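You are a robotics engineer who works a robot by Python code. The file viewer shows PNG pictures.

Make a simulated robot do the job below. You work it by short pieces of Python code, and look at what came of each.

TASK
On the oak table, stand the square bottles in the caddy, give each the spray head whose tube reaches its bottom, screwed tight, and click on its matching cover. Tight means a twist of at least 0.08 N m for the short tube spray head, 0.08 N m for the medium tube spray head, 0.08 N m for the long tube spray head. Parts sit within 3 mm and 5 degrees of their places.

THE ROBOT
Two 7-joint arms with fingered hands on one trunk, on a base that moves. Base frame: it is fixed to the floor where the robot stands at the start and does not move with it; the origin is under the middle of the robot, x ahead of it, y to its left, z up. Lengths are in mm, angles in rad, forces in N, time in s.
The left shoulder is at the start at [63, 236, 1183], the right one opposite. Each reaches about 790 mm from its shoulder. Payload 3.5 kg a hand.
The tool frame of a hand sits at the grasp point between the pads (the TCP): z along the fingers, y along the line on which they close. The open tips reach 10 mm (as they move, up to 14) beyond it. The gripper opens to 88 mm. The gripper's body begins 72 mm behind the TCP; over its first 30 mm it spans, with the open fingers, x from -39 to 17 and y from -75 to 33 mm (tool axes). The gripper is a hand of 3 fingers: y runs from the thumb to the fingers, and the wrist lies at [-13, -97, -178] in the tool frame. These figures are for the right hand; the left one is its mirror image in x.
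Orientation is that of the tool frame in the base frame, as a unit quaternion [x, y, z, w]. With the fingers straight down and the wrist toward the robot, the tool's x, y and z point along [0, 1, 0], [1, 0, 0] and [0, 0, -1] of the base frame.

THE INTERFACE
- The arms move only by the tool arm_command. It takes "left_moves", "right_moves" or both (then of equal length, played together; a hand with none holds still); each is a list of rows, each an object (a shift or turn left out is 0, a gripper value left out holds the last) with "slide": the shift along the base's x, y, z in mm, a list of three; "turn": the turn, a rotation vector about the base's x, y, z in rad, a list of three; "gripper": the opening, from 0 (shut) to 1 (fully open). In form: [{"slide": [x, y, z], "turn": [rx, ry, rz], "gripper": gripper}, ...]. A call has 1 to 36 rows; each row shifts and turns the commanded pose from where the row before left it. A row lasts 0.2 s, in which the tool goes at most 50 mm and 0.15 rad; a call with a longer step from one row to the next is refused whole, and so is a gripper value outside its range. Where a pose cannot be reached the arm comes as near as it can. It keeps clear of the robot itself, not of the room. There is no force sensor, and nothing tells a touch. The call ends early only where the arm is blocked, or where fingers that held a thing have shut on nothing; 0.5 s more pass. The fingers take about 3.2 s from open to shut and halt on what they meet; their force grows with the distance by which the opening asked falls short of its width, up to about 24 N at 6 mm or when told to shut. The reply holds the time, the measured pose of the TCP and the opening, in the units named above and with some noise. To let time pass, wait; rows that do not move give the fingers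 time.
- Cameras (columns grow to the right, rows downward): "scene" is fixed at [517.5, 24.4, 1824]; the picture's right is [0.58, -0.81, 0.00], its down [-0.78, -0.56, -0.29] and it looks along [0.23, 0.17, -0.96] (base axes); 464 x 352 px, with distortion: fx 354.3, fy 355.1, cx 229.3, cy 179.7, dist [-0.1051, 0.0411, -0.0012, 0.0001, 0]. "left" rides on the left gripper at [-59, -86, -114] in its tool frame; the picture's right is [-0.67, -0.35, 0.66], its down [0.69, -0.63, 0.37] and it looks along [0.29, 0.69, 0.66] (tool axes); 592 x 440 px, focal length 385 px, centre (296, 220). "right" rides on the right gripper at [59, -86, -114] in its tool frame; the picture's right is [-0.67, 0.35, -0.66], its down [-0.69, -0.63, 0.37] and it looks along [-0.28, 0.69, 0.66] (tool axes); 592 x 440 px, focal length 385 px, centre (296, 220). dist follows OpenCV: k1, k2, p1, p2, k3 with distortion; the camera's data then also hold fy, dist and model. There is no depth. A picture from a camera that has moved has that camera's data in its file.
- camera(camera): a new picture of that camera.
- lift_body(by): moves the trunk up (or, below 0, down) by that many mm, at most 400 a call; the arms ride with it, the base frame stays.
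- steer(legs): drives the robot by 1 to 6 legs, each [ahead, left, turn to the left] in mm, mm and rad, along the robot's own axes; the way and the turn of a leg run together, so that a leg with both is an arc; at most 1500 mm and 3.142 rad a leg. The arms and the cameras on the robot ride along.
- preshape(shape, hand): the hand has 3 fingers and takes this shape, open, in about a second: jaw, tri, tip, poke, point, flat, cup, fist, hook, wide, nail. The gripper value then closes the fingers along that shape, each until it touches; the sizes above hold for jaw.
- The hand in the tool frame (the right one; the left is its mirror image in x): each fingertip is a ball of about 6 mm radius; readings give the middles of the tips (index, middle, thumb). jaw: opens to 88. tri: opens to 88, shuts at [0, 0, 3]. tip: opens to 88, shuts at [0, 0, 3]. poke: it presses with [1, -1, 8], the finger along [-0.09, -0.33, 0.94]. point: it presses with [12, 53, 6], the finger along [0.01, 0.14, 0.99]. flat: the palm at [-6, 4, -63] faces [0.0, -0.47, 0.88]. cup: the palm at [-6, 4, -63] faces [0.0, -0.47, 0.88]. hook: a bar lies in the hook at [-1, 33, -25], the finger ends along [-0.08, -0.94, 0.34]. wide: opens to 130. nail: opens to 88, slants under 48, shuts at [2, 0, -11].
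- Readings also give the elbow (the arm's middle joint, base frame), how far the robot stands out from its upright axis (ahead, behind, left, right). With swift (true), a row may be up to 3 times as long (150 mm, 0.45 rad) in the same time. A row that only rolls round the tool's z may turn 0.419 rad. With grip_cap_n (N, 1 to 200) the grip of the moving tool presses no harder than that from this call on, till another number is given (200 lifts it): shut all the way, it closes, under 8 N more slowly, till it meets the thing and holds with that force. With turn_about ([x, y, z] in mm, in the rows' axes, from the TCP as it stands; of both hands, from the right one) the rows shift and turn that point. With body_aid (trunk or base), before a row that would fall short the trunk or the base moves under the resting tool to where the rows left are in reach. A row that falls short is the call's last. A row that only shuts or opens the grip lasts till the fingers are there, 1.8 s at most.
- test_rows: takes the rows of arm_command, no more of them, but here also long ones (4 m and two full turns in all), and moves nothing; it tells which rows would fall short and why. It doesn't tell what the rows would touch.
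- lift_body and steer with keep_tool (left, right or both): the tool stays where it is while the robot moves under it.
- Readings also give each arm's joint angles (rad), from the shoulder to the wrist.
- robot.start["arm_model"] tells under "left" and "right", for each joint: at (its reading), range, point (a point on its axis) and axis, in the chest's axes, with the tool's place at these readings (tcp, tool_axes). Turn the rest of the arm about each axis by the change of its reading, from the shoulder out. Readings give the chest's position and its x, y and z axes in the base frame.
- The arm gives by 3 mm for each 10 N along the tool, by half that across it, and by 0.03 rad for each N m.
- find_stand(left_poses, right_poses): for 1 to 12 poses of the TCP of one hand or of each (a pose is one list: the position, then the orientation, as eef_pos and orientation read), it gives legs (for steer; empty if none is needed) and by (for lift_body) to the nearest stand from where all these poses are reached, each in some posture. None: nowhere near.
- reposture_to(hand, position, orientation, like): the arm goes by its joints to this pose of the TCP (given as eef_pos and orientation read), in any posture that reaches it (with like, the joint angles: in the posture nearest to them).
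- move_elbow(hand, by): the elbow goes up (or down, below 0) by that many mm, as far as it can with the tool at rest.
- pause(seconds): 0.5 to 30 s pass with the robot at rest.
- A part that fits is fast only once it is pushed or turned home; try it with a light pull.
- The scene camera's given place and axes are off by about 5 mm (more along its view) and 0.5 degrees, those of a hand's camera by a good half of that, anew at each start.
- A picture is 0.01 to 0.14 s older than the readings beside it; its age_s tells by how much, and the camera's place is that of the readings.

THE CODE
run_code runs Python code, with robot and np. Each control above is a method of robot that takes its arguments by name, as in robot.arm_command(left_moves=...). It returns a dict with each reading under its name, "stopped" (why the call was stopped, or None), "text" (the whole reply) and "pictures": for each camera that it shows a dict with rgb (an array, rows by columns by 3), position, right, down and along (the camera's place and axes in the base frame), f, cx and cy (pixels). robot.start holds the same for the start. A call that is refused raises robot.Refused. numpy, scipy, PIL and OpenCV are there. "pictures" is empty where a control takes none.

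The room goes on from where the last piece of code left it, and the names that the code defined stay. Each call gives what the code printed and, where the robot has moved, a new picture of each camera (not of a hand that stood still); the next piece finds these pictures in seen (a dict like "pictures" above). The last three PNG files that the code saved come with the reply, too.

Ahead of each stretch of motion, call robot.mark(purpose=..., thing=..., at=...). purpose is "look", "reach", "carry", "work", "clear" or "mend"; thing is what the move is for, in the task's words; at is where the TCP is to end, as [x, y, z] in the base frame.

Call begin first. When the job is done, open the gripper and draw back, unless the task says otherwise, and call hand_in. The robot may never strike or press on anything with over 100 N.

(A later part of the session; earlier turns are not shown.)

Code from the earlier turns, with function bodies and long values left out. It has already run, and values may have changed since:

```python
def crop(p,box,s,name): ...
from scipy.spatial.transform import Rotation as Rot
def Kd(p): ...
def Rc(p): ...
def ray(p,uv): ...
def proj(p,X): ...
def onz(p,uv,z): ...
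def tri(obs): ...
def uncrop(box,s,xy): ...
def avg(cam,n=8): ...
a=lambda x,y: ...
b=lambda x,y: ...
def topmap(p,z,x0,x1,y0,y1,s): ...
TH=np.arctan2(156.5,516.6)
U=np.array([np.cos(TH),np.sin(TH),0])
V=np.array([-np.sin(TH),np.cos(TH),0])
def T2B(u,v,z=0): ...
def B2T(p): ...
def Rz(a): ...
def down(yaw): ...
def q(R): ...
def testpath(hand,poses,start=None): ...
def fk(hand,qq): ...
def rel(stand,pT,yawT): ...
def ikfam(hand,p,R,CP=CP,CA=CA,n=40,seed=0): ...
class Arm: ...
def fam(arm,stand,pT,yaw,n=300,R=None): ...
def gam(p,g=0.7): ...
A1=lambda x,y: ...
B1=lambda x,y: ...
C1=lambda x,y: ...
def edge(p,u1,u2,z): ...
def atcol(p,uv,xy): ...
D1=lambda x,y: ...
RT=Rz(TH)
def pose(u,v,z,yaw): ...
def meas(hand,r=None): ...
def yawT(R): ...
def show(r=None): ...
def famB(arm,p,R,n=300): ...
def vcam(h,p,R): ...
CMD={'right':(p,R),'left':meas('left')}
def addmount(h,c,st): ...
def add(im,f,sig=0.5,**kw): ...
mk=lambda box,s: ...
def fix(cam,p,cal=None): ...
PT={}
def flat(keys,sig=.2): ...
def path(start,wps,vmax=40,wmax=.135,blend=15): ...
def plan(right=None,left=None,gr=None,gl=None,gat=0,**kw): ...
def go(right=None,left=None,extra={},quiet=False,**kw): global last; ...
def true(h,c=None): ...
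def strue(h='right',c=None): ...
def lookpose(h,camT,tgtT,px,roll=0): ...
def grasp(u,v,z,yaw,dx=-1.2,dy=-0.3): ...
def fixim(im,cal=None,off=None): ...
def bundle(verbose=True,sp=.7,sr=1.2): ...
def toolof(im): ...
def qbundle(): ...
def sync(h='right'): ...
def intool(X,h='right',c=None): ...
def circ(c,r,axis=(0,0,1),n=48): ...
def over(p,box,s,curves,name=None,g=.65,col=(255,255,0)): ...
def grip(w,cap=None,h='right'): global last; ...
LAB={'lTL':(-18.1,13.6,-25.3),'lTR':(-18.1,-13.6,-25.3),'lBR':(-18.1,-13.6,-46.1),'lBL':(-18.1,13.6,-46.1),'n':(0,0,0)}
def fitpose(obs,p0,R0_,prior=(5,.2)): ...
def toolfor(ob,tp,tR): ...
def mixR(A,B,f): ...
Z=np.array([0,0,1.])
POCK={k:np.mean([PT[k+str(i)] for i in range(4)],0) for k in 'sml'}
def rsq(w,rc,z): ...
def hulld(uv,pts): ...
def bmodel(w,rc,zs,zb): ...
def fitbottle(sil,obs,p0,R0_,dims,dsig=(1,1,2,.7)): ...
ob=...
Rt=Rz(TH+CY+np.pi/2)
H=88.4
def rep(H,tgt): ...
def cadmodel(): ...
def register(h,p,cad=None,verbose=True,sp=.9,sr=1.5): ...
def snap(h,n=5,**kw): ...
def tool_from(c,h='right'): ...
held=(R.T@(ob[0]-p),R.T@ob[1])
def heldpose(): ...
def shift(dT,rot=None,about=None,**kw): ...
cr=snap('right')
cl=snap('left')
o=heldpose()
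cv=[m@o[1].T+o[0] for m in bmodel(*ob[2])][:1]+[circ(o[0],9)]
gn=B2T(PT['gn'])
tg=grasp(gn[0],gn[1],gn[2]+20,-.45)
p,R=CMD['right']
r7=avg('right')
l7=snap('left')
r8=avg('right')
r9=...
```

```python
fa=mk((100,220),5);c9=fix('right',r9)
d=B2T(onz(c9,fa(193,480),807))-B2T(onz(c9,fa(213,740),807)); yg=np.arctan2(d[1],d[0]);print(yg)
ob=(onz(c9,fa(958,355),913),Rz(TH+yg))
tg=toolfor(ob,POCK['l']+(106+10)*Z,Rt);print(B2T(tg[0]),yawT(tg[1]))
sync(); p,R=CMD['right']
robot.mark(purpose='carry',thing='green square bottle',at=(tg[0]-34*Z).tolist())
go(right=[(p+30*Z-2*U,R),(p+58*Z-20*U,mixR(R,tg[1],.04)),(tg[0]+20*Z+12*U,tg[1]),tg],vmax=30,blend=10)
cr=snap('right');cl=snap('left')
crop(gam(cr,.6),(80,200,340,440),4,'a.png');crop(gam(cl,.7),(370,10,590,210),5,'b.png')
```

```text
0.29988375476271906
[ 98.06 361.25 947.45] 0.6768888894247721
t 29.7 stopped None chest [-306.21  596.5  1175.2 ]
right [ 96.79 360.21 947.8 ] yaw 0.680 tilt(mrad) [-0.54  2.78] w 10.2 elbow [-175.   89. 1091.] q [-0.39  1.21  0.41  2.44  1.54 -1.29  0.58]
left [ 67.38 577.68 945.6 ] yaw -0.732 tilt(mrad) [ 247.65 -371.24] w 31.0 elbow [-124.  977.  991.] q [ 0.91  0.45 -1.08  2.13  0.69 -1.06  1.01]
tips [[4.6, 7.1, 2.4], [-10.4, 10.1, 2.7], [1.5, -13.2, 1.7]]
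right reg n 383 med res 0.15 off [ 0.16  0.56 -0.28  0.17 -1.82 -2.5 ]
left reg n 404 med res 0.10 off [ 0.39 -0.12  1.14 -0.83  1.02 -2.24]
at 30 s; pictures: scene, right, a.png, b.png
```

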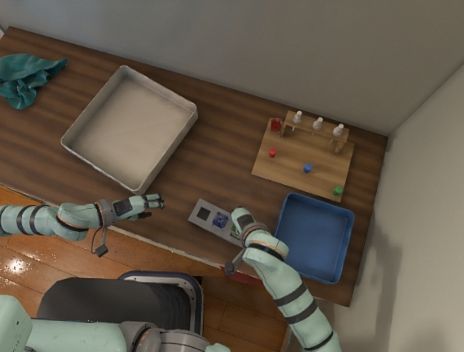

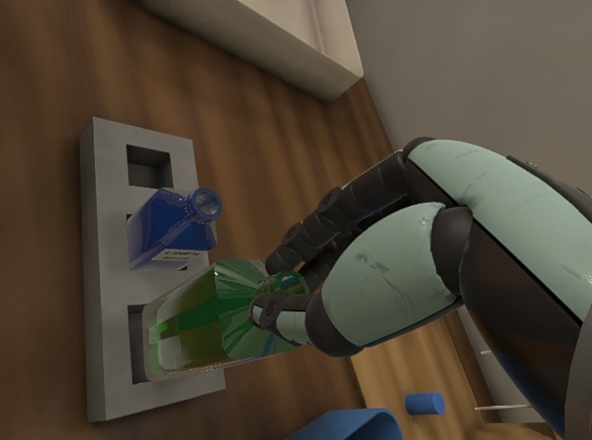

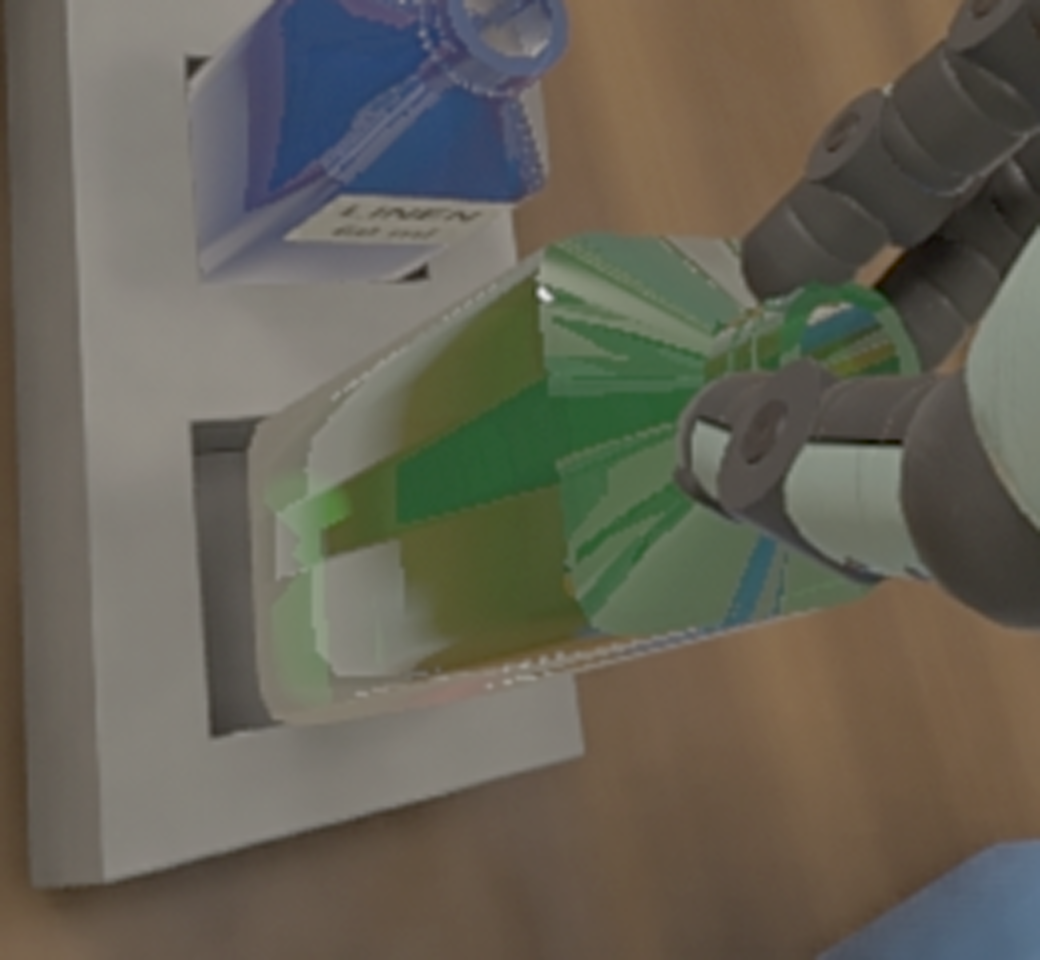

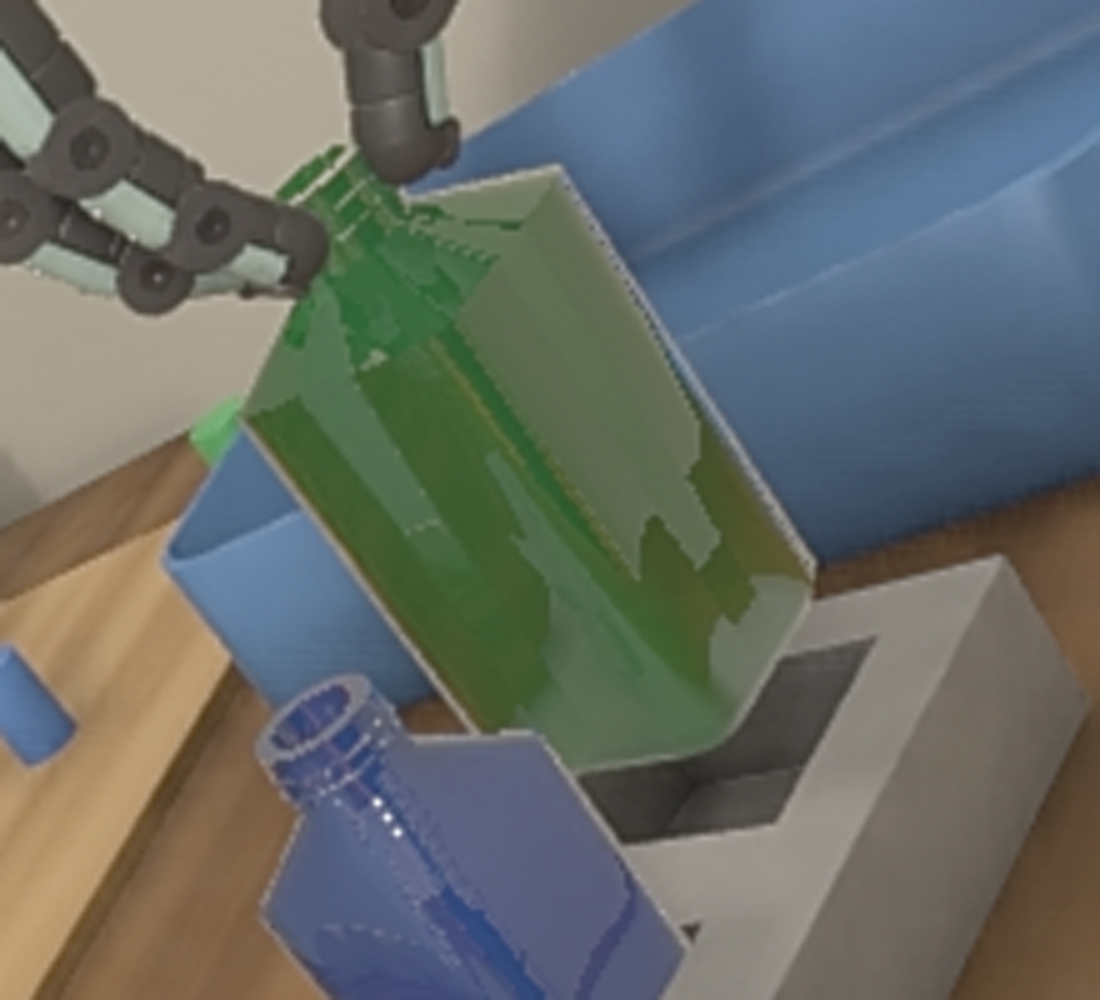

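```python
fa=mk((80,200),4);fb=mk((370,10),5)
def bmodel(w,rc,zs,zb): return [rsq(w,rc,zs),rsq(w,rc,zb+2.5),rsq(w-2.5,rc,zb)]
sil=[(cl,[fb(*x) for x in [(560,166),(620,255),(700,383),(780,507),(818,570),(805,617),(775,670),(738,730),(690,756),(600,772),(470,732),(400,640),(320,529),(241,418)]]),
     (cr,[fa(*x) for x in [(580,233),(700,237),(540,250),(450,305),(350,370),(262,422),(248,480),(253,580),(260,680),(300,725),(450,701),(600,668),(800,615)]])]
ob=fitbottle(sil,[(cr,LAB['n'],fa(852,370)),(cl,LAB['n'],fb(311,183))],POCK['l']+116*Z,Rt,(40.4,4,-23,-104.5),dsig=(.5,1.5,2,1))
print(B2T(POCK['l']))
cv=[m@ob[1].T+ob[0] for m in bmodel(*ob[2])]+[circ(ob[0],9)]
over(cr,(80,200,340,440),4,cv,'a.png');over(cl,(370,10,590,210),5,cv,'b.png');
NB=tri([(cr,fa(508,10)),(cl,fb(314,719))]);print('blue neck',B2T(NB[0]),NB[1])
```

```text
top [ 99.9  356.37 948.15] bottom [100.12 354.26 844.17] yaw 1.388 up(mrad) [-2.1  20.26] dims [  41.15    4.3   -20.03 -104.  ] sd [0.17 0.11 0.21] [1.81 2.31 5.96] 
res [-0.2  0.3 -0.   0.  -0.4 -0.1  0.2 -0.  -0.3  0.1  0.2  0.3 -0.2 -0.9 -0.2  0.3  0.4  0.4 -0.3  0.1  0.3  0.2 -0.4 -0.3  0.3  0.4 -0.1 -0.5 -0.2 -0.3 -0.7]
[ 99.82 357.46 831.9 ]
blue neck [108.18 417.83 896.52] [0.2, 0.2]
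at 30 s; pictures: a.png, b.png
```

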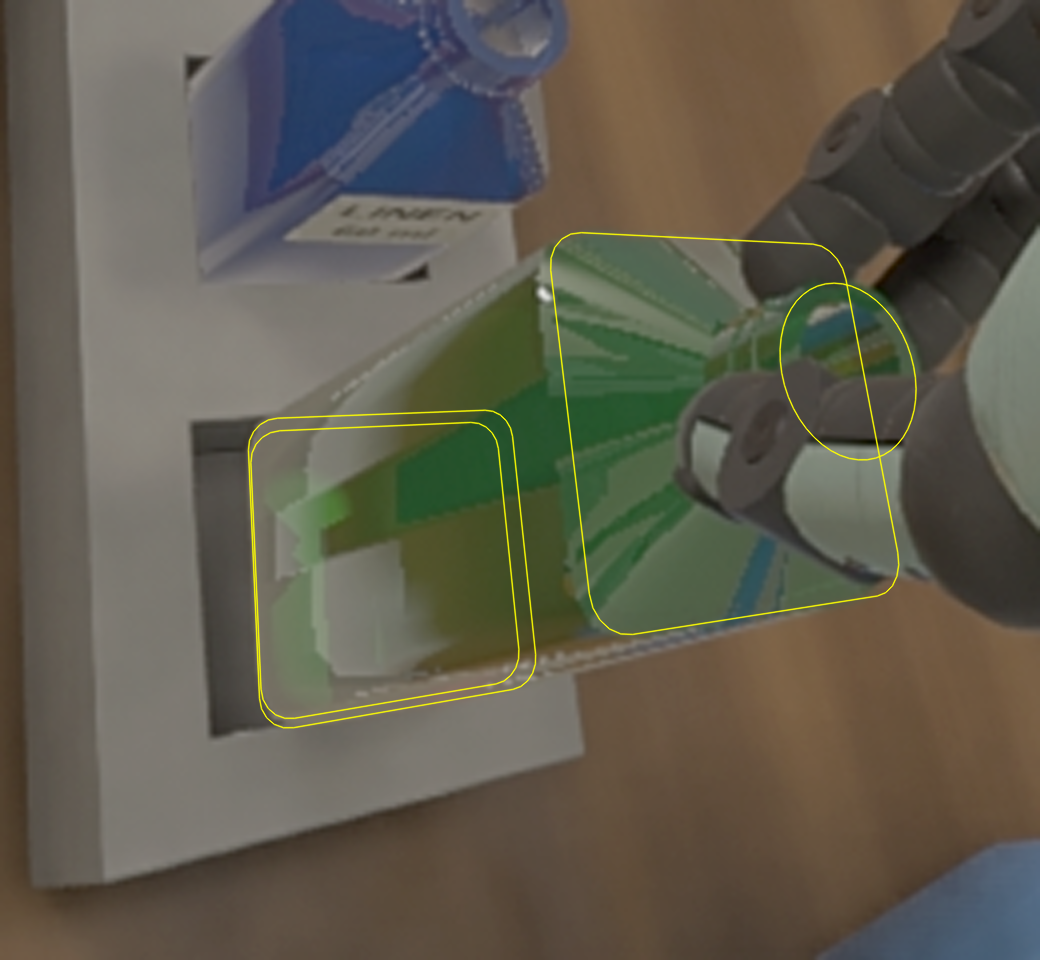

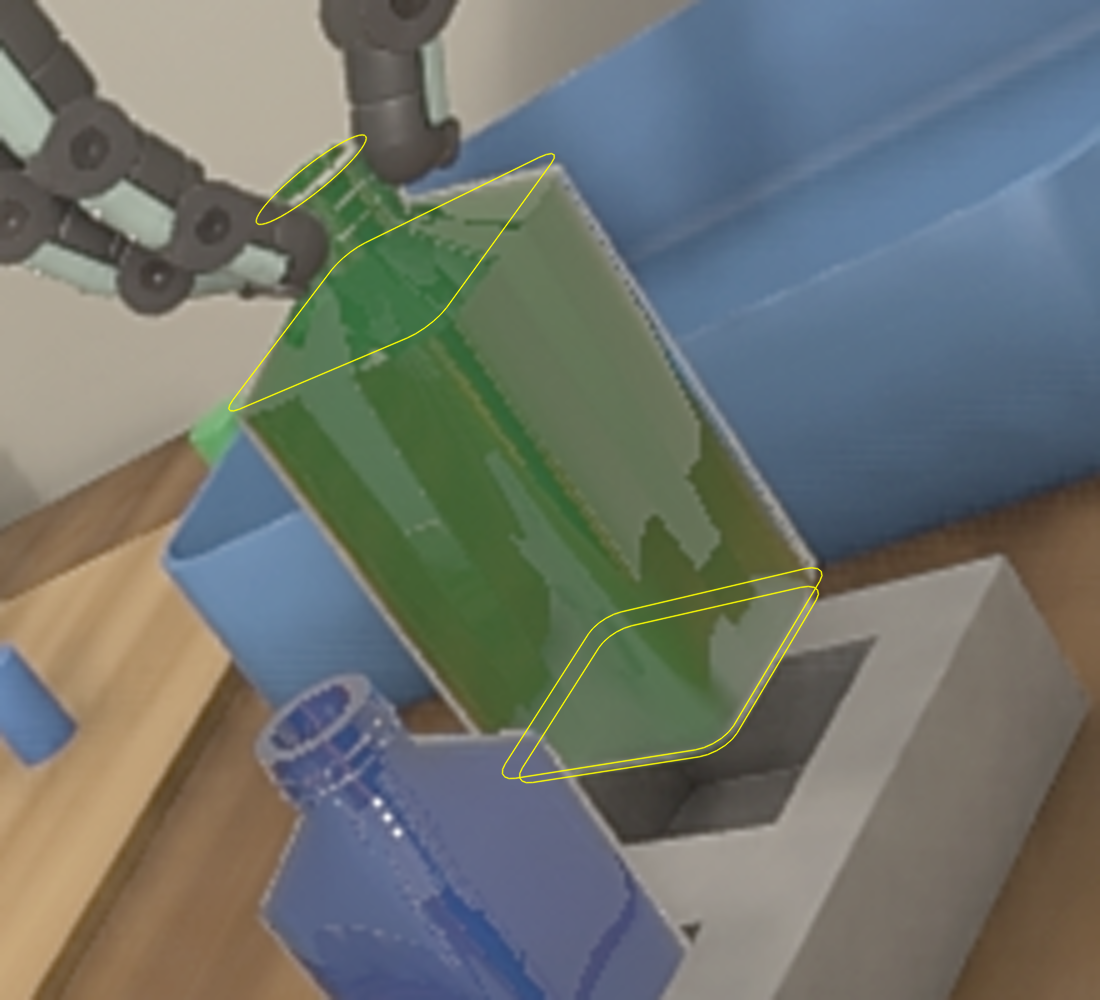

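```python
def sethold(ob):
    global held
    p,R=tool_from(cr); held=(R.T@(ob[0]-p),R.T@ob[1])
def moveheld(tp,tR,**kw):
    global cr,cl
    p,R=tool_from(cr); CMD['right']=(p,R); Rn=tR@held[1].T
    go(right=[(tp-Rn@held[0],Rn)],quiet=True,**kw); cr=snap('right');cl=snap('left')
sethold(ob);H=104.
moveheld(POCK['l']+(H+3)*Z,Rt,vmax=7); e=rep(H,POCK['l'])
if np.abs(e[:2]).max()<0.6:
    moveheld(POCK['l']+(H-23.5)*Z,Rt,vmax=7); e=rep(H,POCK['l'])
o=heldpose();cv=[m@o[1].T+o[0] for m in bmodel(*ob[2])]+[circ(o[0],9)]
over(cr,(80,200,340,440),4,cv,'a.png');over(cl,(370,10,590,210),5,cv,'b.png');show()
```

```text
right reg n 386 med res 0.16 off [ 0.85  0.57 -0.01  0.17 -1.43 -3.11]
left reg n 396 med res 0.09 off [ 0.37 -0.05  1.22 -0.81  1.   -2.11]
low end off [-1.02  1.15  2.67] yaw 1.421 up [6.91 1.77]
t 30.7 stopped None chest [-306.18  596.6  1175.2 ]
right [ 97.31 362.25 938.6 ] yaw 0.713 tilt(mrad) [-8.56 19.86] w 10.2 elbow [-178.   91. 1082.] q [-0.38  1.19  0.38  2.42  1.55 -1.26  0.51]
left [ 67.26 577.61 945.7 ] yaw -0.732 tilt(mrad) [ 249.89 -372.41] w 31.0 elbow [-124.  977.  991.] q [ 0.91  0.45 -1.08  2.13  0.69 -1.07  1.01]
tips [[4.6, 7.1, 2.4], [-10.4, 10.1, 2.7], [1.5, -13.2, 1.7]]
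at 31 s; pictures: scene, right, a.png, b.png
```

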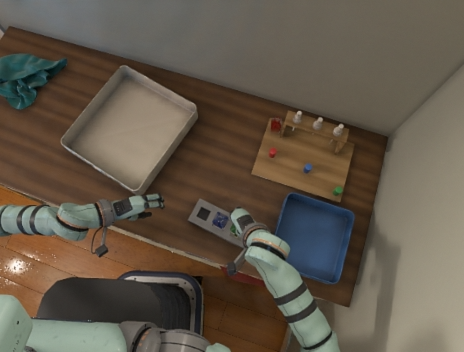

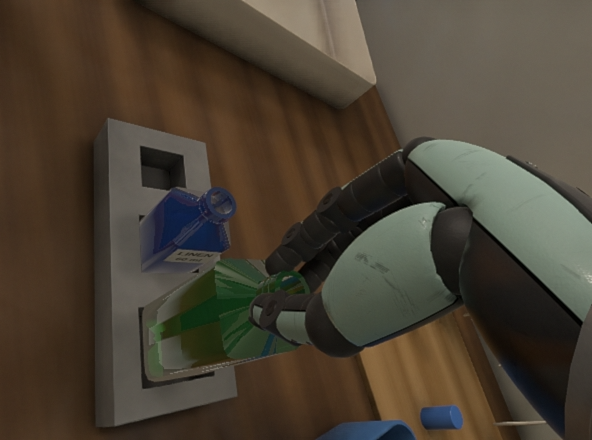

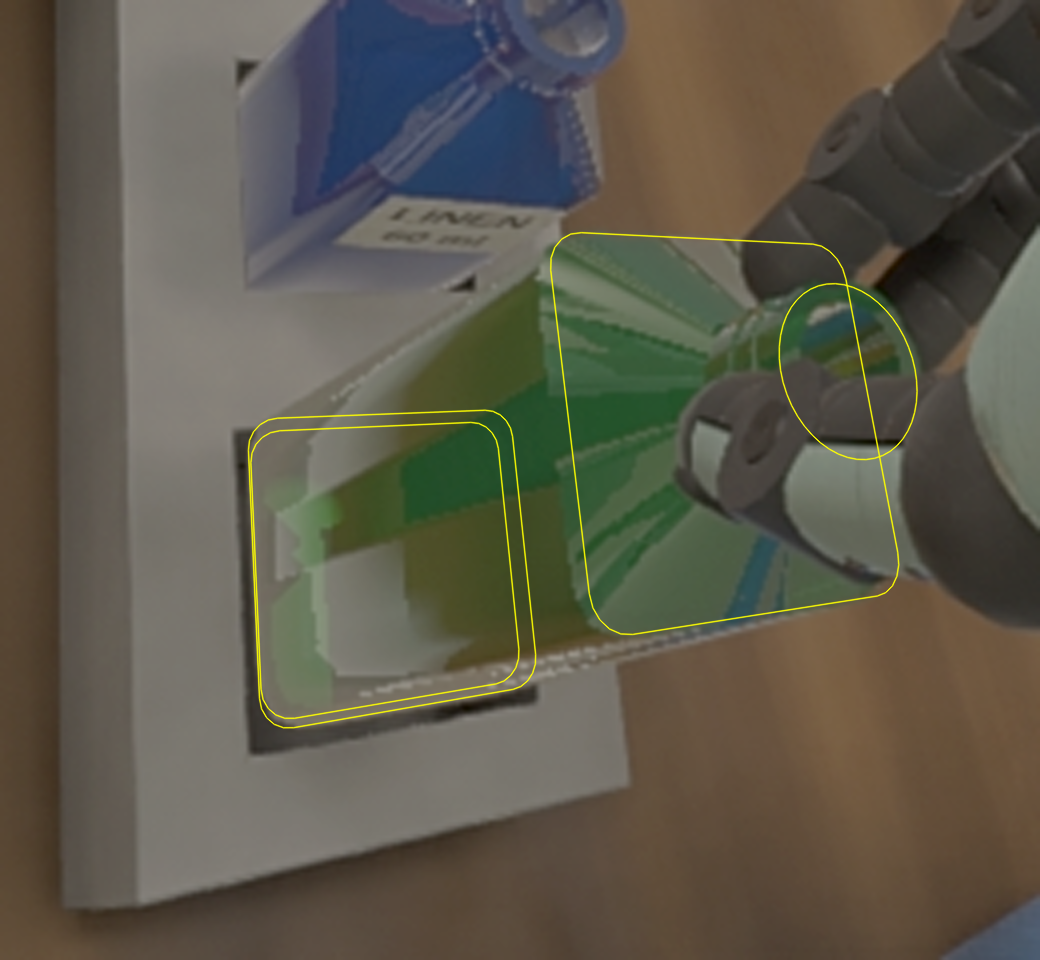

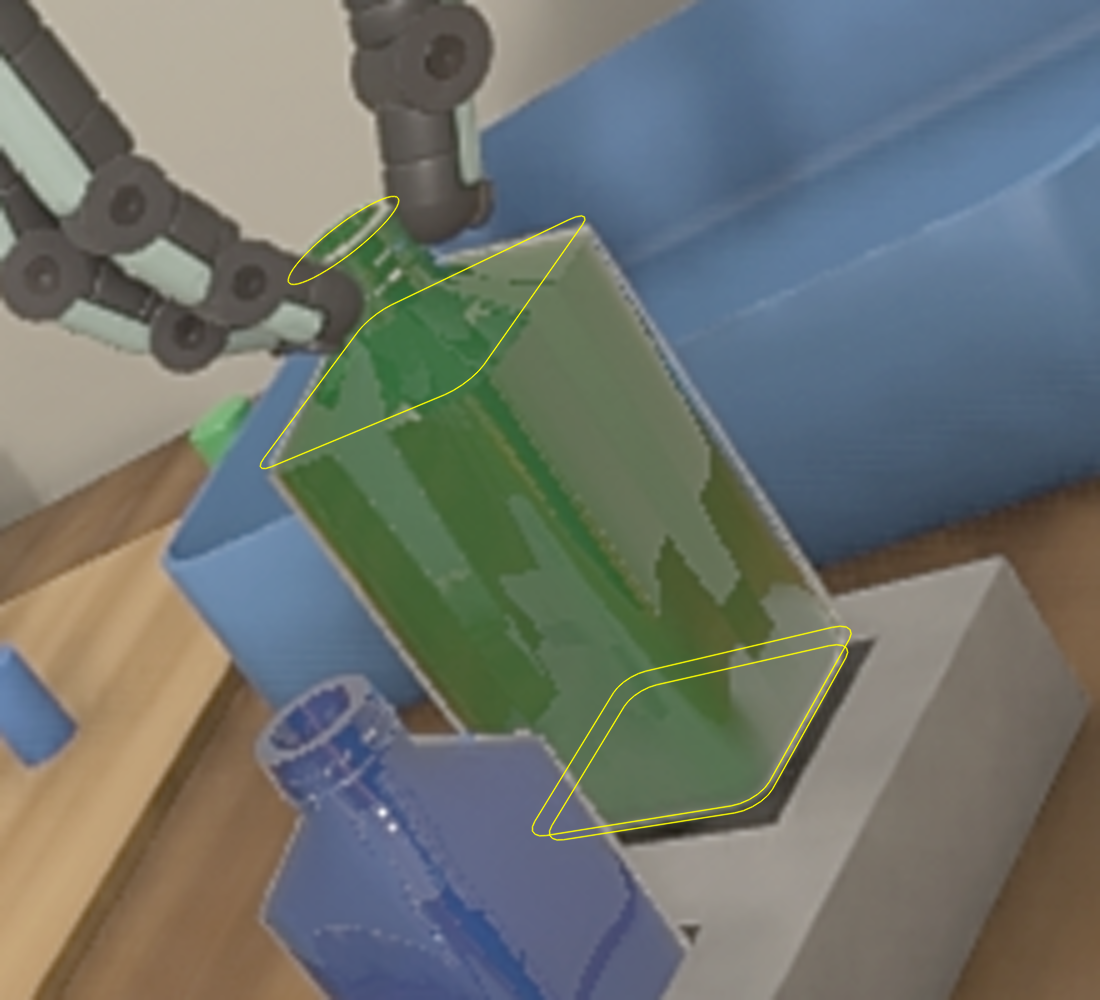

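```python
moveheld(POCK['l']+(H+1.2)*Z,Rt,vmax=7); e=rep(H,POCK['l'])
if np.abs(e[:2]).max()<0.75:
    o=heldpose();moveheld(POCK['l']+H*o[1][:,2]-6*Z,o[1],vmax=5); e=rep(H,POCK['l'])
o=heldpose();cv=[m@o[1].T+o[0] for m in bmodel(*ob[2])]+[circ(o[0],9)]
over(cr,(80,200,340,440),4,cv,'a.png');over(cl,(370,10,590,210),5,cv,'b.png');show()
```

```text
right reg n 391 med res 0.15 off [-1.05 -0.86  0.91  0.42 -1.69 -2.36]
left reg n 394 med res 0.10 off [ 0.32 -0.08  1.19 -0.79  1.15 -2.28]
low end off [0.16 0.71 0.74] yaw 1.431 up [-0.51 -3.84]
right reg n 393 med res 0.17 off [ 0.79 -0.22  0.14  0.19 -1.82 -3.23]
left reg n 397 med res 0.10 off [ 0.37 -0.09  1.11 -0.84  0.88 -2.45]
low end off [ 0.58 -0.09 -6.1 ] yaw 1.430 up [-1.77 -2.69]
t 32.1 stopped None chest [-306.18  596.6  1175.2 ]
right [ 97.5  360.83 930.  ] yaw 0.722 tilt(mrad) [ 0.13 26.07] w 10.1 elbow [-182.   91. 1075.] q [-0.39  1.16  0.36  2.41  1.53 -1.25  0.47]
left [ 67.28 577.71 945.6 ] yaw -0.733 tilt(mrad) [ 248.23 -375.07] w 31.0 elbow [-124.  977.  991.] q [ 0.91  0.45 -1.08  2.13  0.69 -1.07  1.01]
tips [[4.6, 7.1, 2.4], [-9.3, 11.0, 3.5], [-0.6, -12.7, 2.3]]
at 32 s; pictures: scene, right, a.png, b.png
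```

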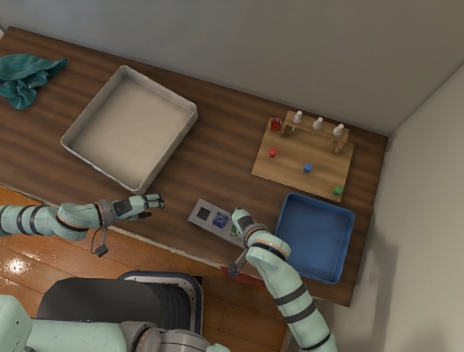

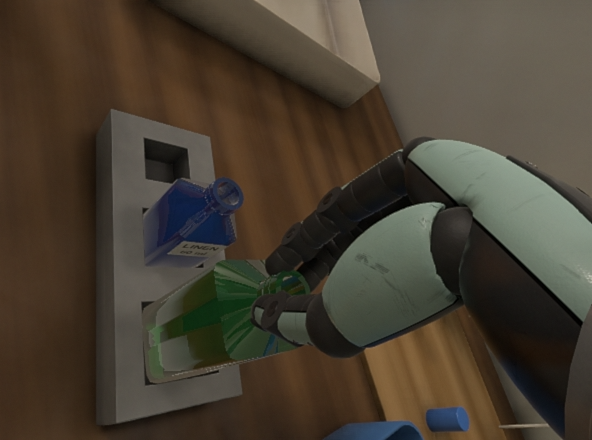

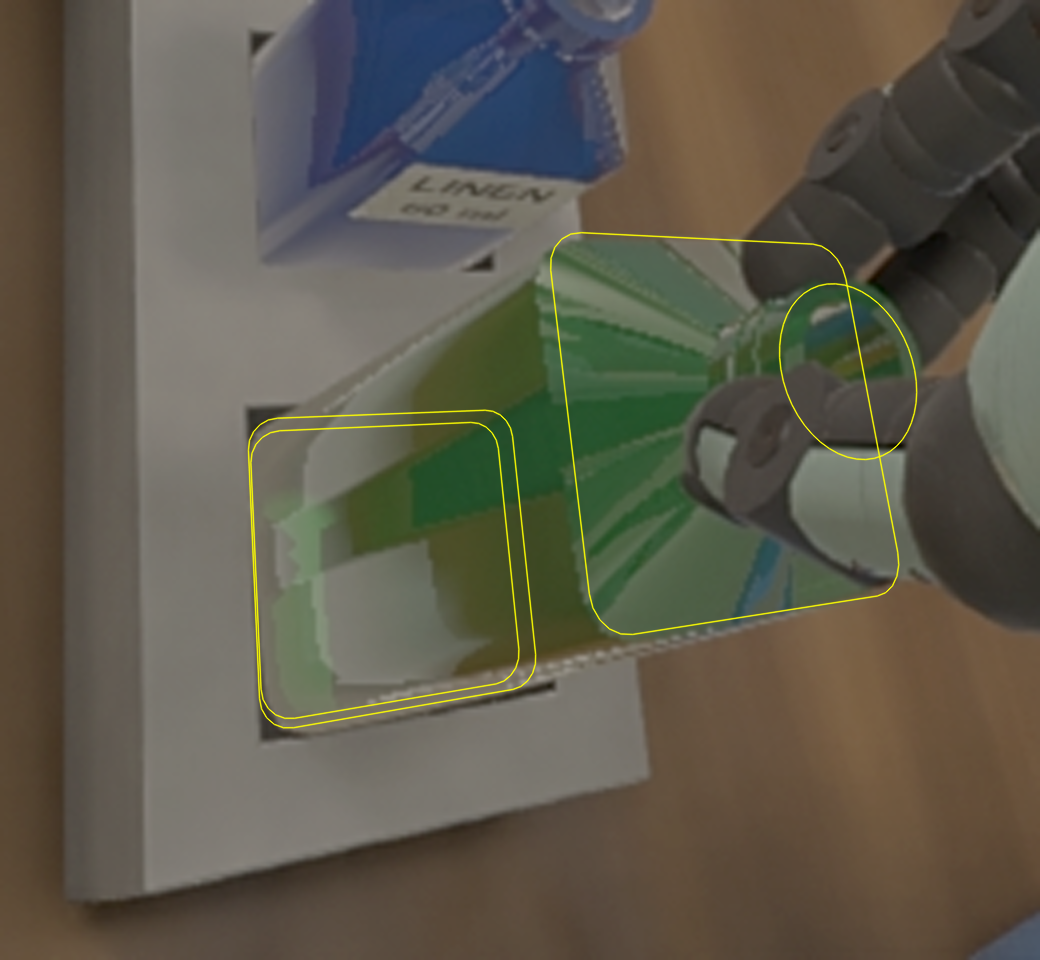

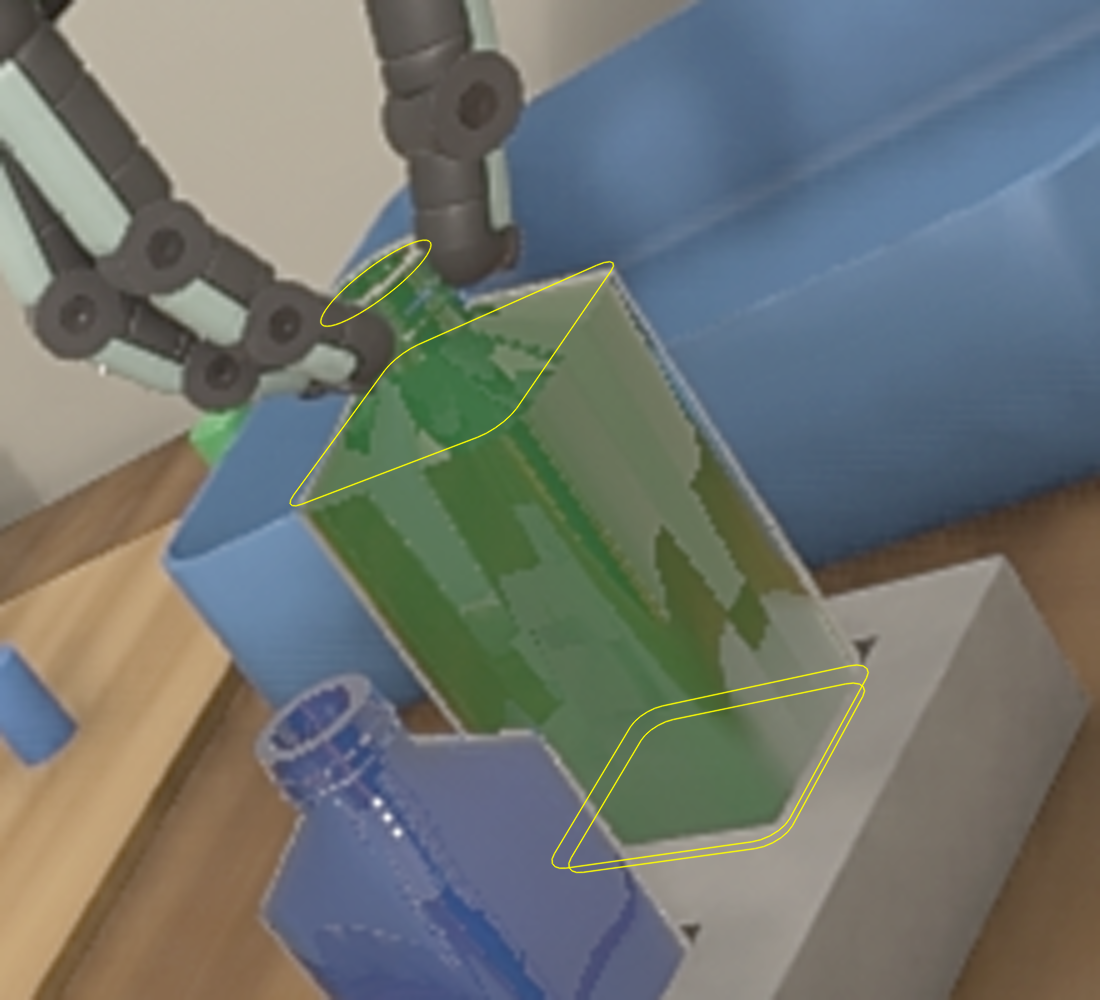

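```python
o=heldpose();moveheld(POCK['l']+H*o[1][:,2]-23.3*Z,o[1],vmax=7); e=rep(H,POCK['l'])
robot.mark(purpose='clear',thing='green square bottle',at=(true('right')[0]+35*Z).tolist())
grip(30)
fc=mk((20,130),6);c7=fix('right',r7)
rb=fitbottle([(c7,[fc(*x) for x in [(310,152),(400,164),(240,262),(190,345),(147,430),(138,600),(170,668),(300,679),(440,686),(550,605),(655,490),(660,340)]])],
  [(c7,(0,0,0),fc(565,215)),(fixim('l0'),(0,0,0),A1(177,572)),(fixim('l3'),(0,0,0),mk((240,70),6)(198,763))],PT['rn'],Rz(TH+.2),(28.6,3,-22,-73),dsig=(.5,1.5,2,1))
rn=B2T(rb[0])
tg=grasp(rn[0],rn[1],rn[2]+24,.1)
robot.mark(purpose='reach',thing='red square bottle',at=(tg[0]-26*Z).tolist())
sync();p,R=CMD['right']
go(right=[(p+32*Z,R),(tg[0]+25*Z-50*U+12*V,tg[1]),tg],blend=12)
strue()
r10=avg('right');l10=snap('left')
over(fix('right',r10),(110,130,400,440),3.5,[circ(rb[0],9)],'a.png');over(l10,(350,20,580,260),4,[],'b.png');
```

```text
right reg n 395 med res 0.18 off [-0.06 -0.06  0.67 -0.66 -2.6  -1.42]
left reg n 397 med res 0.09 off [ 0.37 -0.12  1.15 -0.8   0.91 -2.4 ]
low end off [  0.01  -0.7  -23.21] yaw 1.430 up [-2.43 -1.75]
t 34.6 stopped None chest [-306.18  596.6  1175.2 ]
right [ 96.33 360.77 913.6 ] yaw 0.722 tilt(mrad) [ 0.13 26.07] w 29.5 elbow [-187.   98. 1064.] q [-0.39  1.13  0.31  2.39  1.48 -1.23  0.44]
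left [ 67.28 577.71 945.6 ] yaw -0.733 tilt(mrad) [ 248.23 -375.07] w 31.0 elbow [-124.  977.  991.] q [ 0.91  0.45 -1.08  2.13  0.69 -1.07  1.01]
tips [[5.4, 21.6, 2.6], [-10.1, 20.9, 3.7], [0.1, -22.0, 2.2]]
top [444.99 352.34 880.93] bottom [445.33 352.23 808.34] yaw 0.252 up(mrad) [-4.7   1.45] dims [ 29.29   3.63 -21.21 -72.59] sd [0.52 0.13 0.65] [ 3.25  8.51 11.36] 
res [ 0.  -0.2 -0.5 -0.2  0.6  0.3 -0.2 -0.1 -0.4  0.8 -0.2  0.4  0.5  0.4  0.7  0.1 -1.2  0.4]
t 37.3 stopped None chest [-302.01  596.9  1176.  ]
right [444.81 353.21 905.2 ] yaw 0.105 tilt(mrad) [-2.82  0.27] w 30.1 elbow [  69.  260. 1065.] q [ 0.89  0.88 -0.35  1.01  1.16 -1.26  0.59]
left [ 67.28 577.71 945.7 ] yaw -0.733 tilt(mrad) [ 248.23 -375.07] w 31.0 elbow [-124.  974.  990.] q [ 0.91  0.45 -1.08  2.13  0.69 -1.07  1.01]
tips [[5.4, 21.6, 2.6], [-10.1, 20.9, 3.7], [0.1, -22.0, 2.2]]
right cam-derived [444.66 352.2  904.63] yaw 0.104 tilt [-0.29  1.28] cmd [445.17 353.56 904.93]
left reg n 397 med res 0.10 off [ 0.37 -0.09  1.19 -0.88  0.9  -2.28]
at 37 s; pictures: scene, right, a.png, b.png
```

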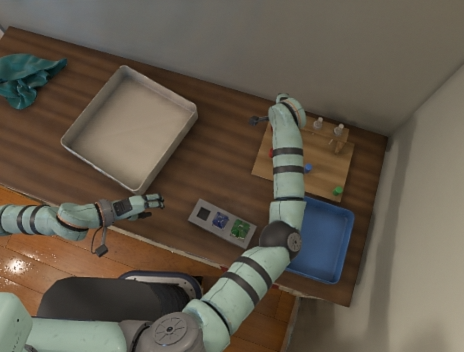

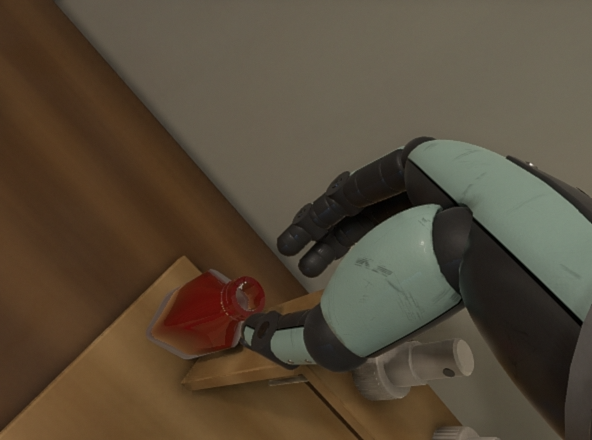

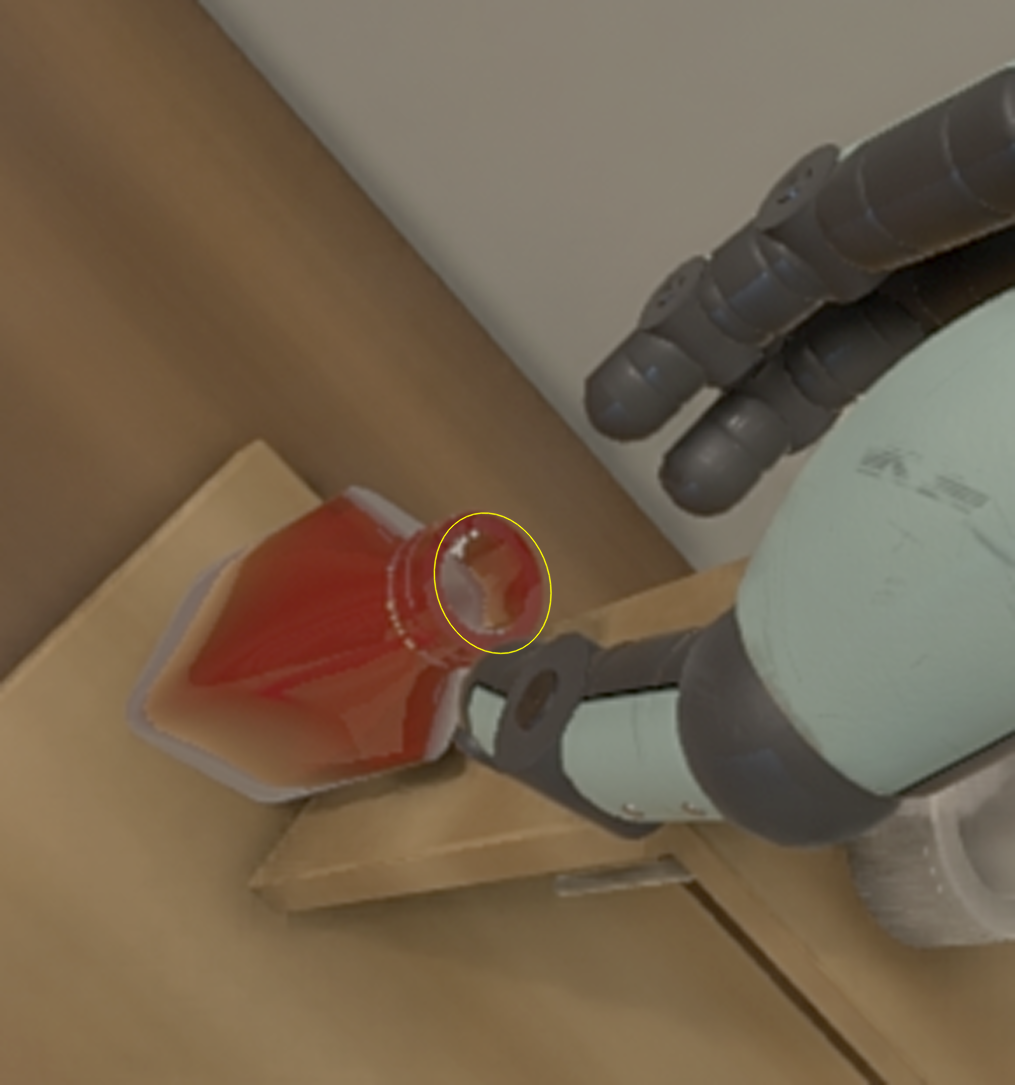

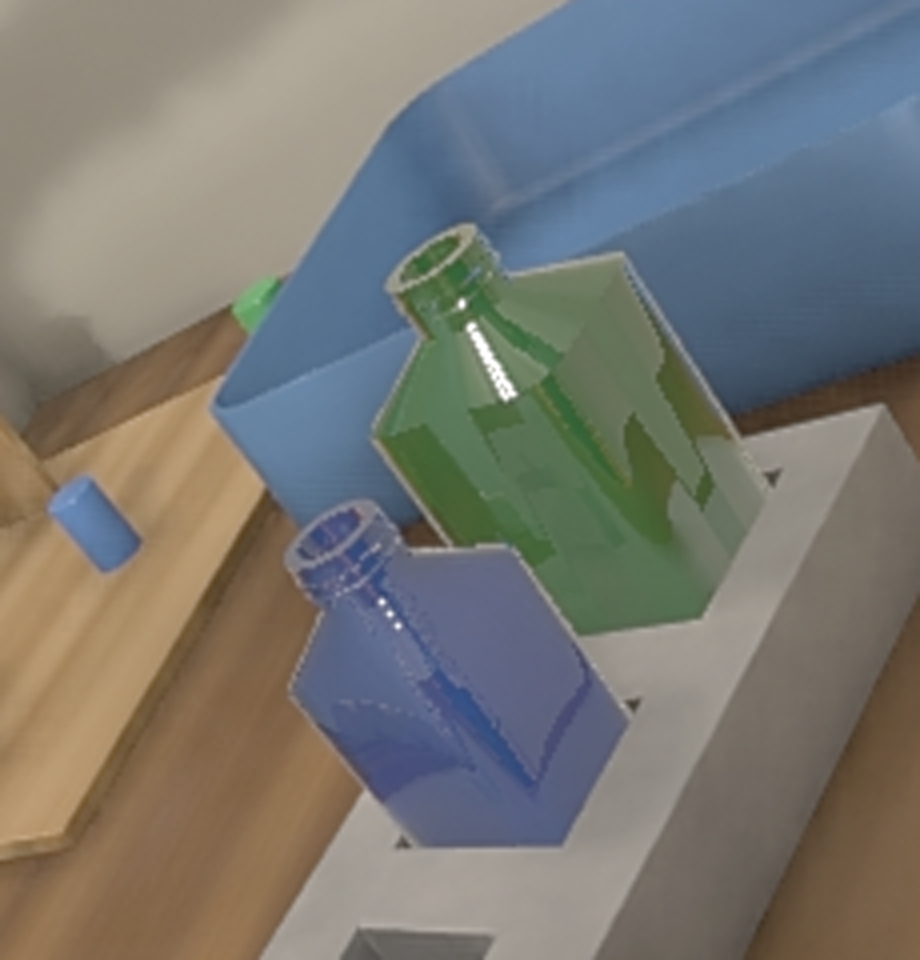

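```python
c10=fix('right',r10); X=onz(c10,mk((110,130),3.5)(491,580),880.7); rn=B2T(X);print(rn)
sync();go(right=[grasp(rn[0],rn[1],rn[2]-2.0,.1,dx=-1.5)],vmax=12,quiet=True)
strue();print(intool(X))
r8=avg('right',3)
over(fix('right',r8),(170,190,390,380),4,[circ(X,9)],'a.png')
if np.abs(intool(X)-[-1.5,-.3,-2]).max()<1.6:
    grip(0,12)
    r11=avg('right')
    over(fix('right',r11),(120,220,360,400),5,[circ(X,9)],'b.png')
```

```text
[444.96 352.71 880.7 ]
right cam-derived [445.54 356.2  877.41] yaw 0.095 tilt [-0.17 -0.08] cmd [445.11 354.23 878.7 ]
[-3.42 -0.91 -3.29]
at 39 s; pictures: scene, right, a.png
```

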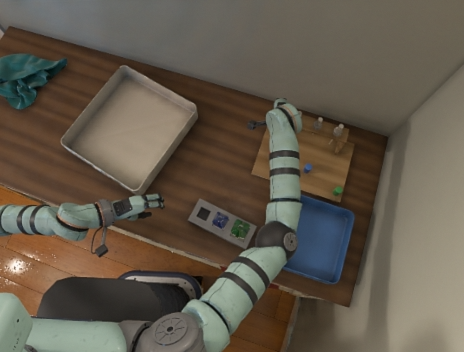

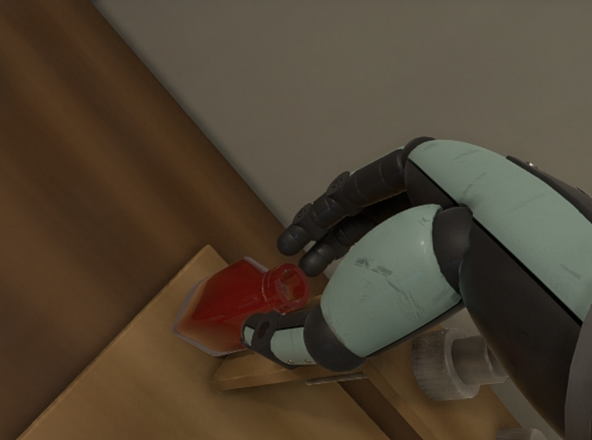

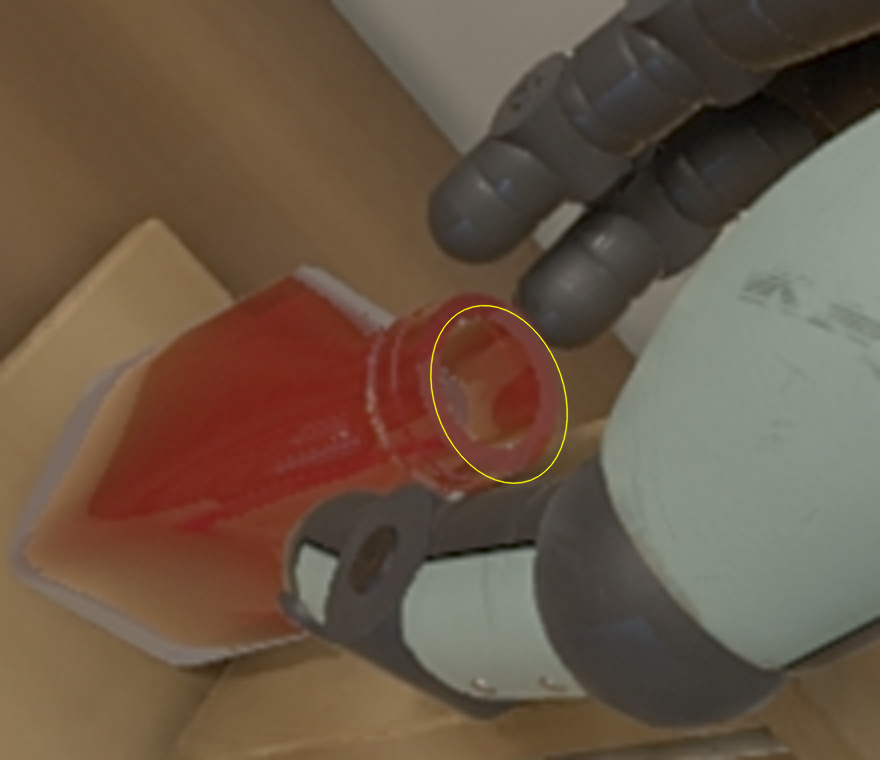

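```python
grip(0,12)
r11=avg('right')
over(fix('right',r11),(120,220,360,400),5,[],'b.png');
```

```text
t 40.0 stopped None chest [-302.04  596.81 1176.  ]
right [444.49 355.6  878.5 ] yaw 0.097 tilt(mrad) [0. 0.] w 12.4 elbow [  66.  273. 1055.] q [ 0.87  0.84 -0.36  0.96  1.11 -1.19  0.57]
left [ 67.38 577.68 945.6 ] yaw -0.733 tilt(mrad) [ 248.23 -375.07] w 31.0 elbow [-124.  974.  990.] q [ 0.91  0.45 -1.08  2.13  0.69 -1.07  1.01]
tips [[5.4, 10.4, 3.0], [-9.4, 12.4, 3.2], [-0.2, -13.3, 2.2]]
at 40 s; pictures: scene, right, b.png
```

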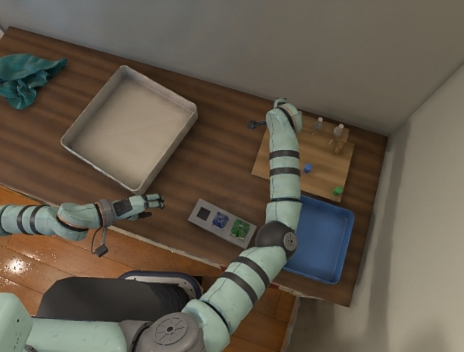

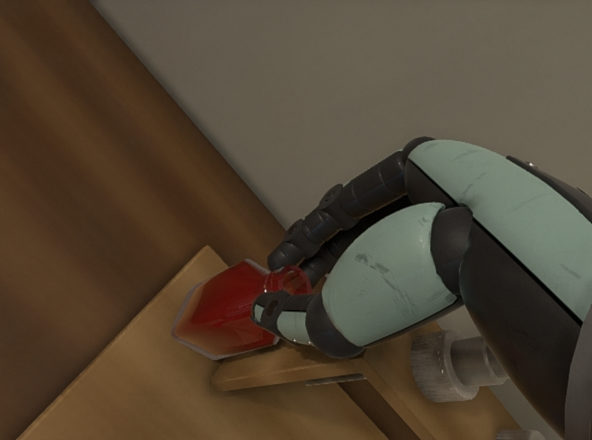

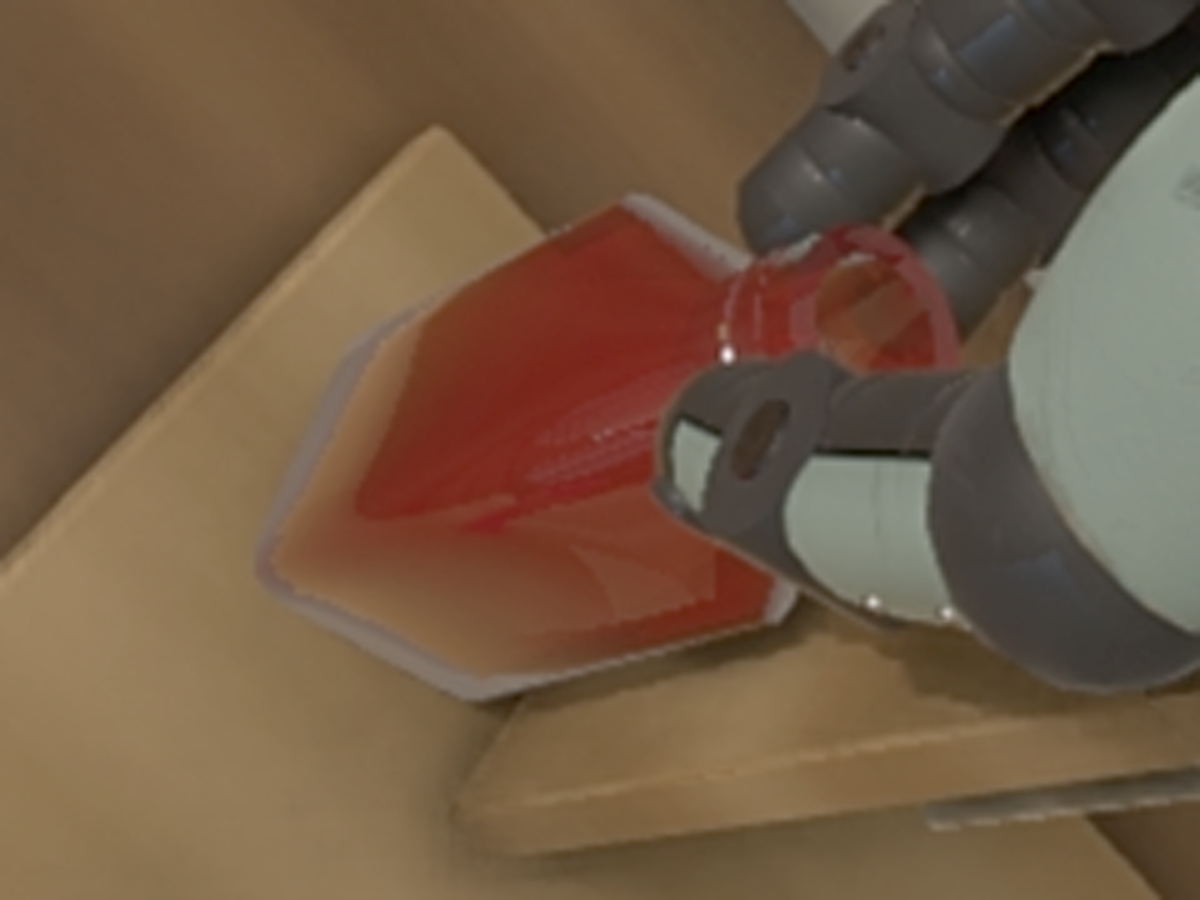

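```python
fa=mk((120,220),5);c11=fix('right',r11)
d=B2T(onz(c11,fa(335,375),808))-B2T(onz(c11,fa(262,535),808));d2=B2T(onz(c11,fa(280,603),808))-B2T(onz(c11,fa(450,695),808)); yr=(np.arctan2(d[1],d[0])+np.arctan2(d2[1],d2[0])-np.pi/2)/2;print(yr)
ob=(onz(c11,fa(874,333),880.5),Rz(TH+yr))
tg=toolfor(ob,POCK['s']+(72.6+9)*Z,Rt);print(B2T(tg[0]),yawT(tg[1]))
sync(); p,R=CMD['right']
robot.mark(purpose='carry',thing='red square bottle',at=(tg[0]-33*Z).tolist())
go(right=[(p+15*Z+3*V,R),(p+50*Z-12*U+22*V,R),(tg[0]+18*Z+30*U-2*V,tg[1]),tg],vmax=30,blend=9)
cr=snap('right');cl=snap('left')
crop(gam(cr,.6),(100,200,340,420),4.5,'a.png');crop(gam(cl,.7),(340,130,530,310),6,'b.png')
```

```text
0.2655742151019047
[113.66 473.08 910.58] 1.257705288024571
t 43.6 stopped None chest [-305.33  595.61 1175.9 ]
right [110.58 472.64 913.2 ] yaw 1.263 tilt(mrad) [ 1.91 -0.59] w 11.2 elbow [ -65.  139. 1038.] q [ 0.21  1.12 -0.18  2.28  1.67 -1.37  0.19]
left [ 67.41 577.77 945.6 ] yaw -0.733 tilt(mrad) [ 248.23 -375.07] w 31.0 elbow [-124.  976.  994.] q [ 0.91  0.45 -1.08  2.13  0.69 -1.07  1.01]
tips [[5.7, 9.3, 2.9], [-8.3, 10.9, 3.5], [-0.2, -13.3, 2.2]]
right reg n 153 med res 0.18 off [ 0.07  0.99 -0.94 -0.63 -0.8  -1.94]
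left reg n 333 med res 0.11 off [ 0.51 -0.2   1.02 -0.63  0.33 -1.77]
at 44 s; pictures: scene, right, a.png, b.png
```

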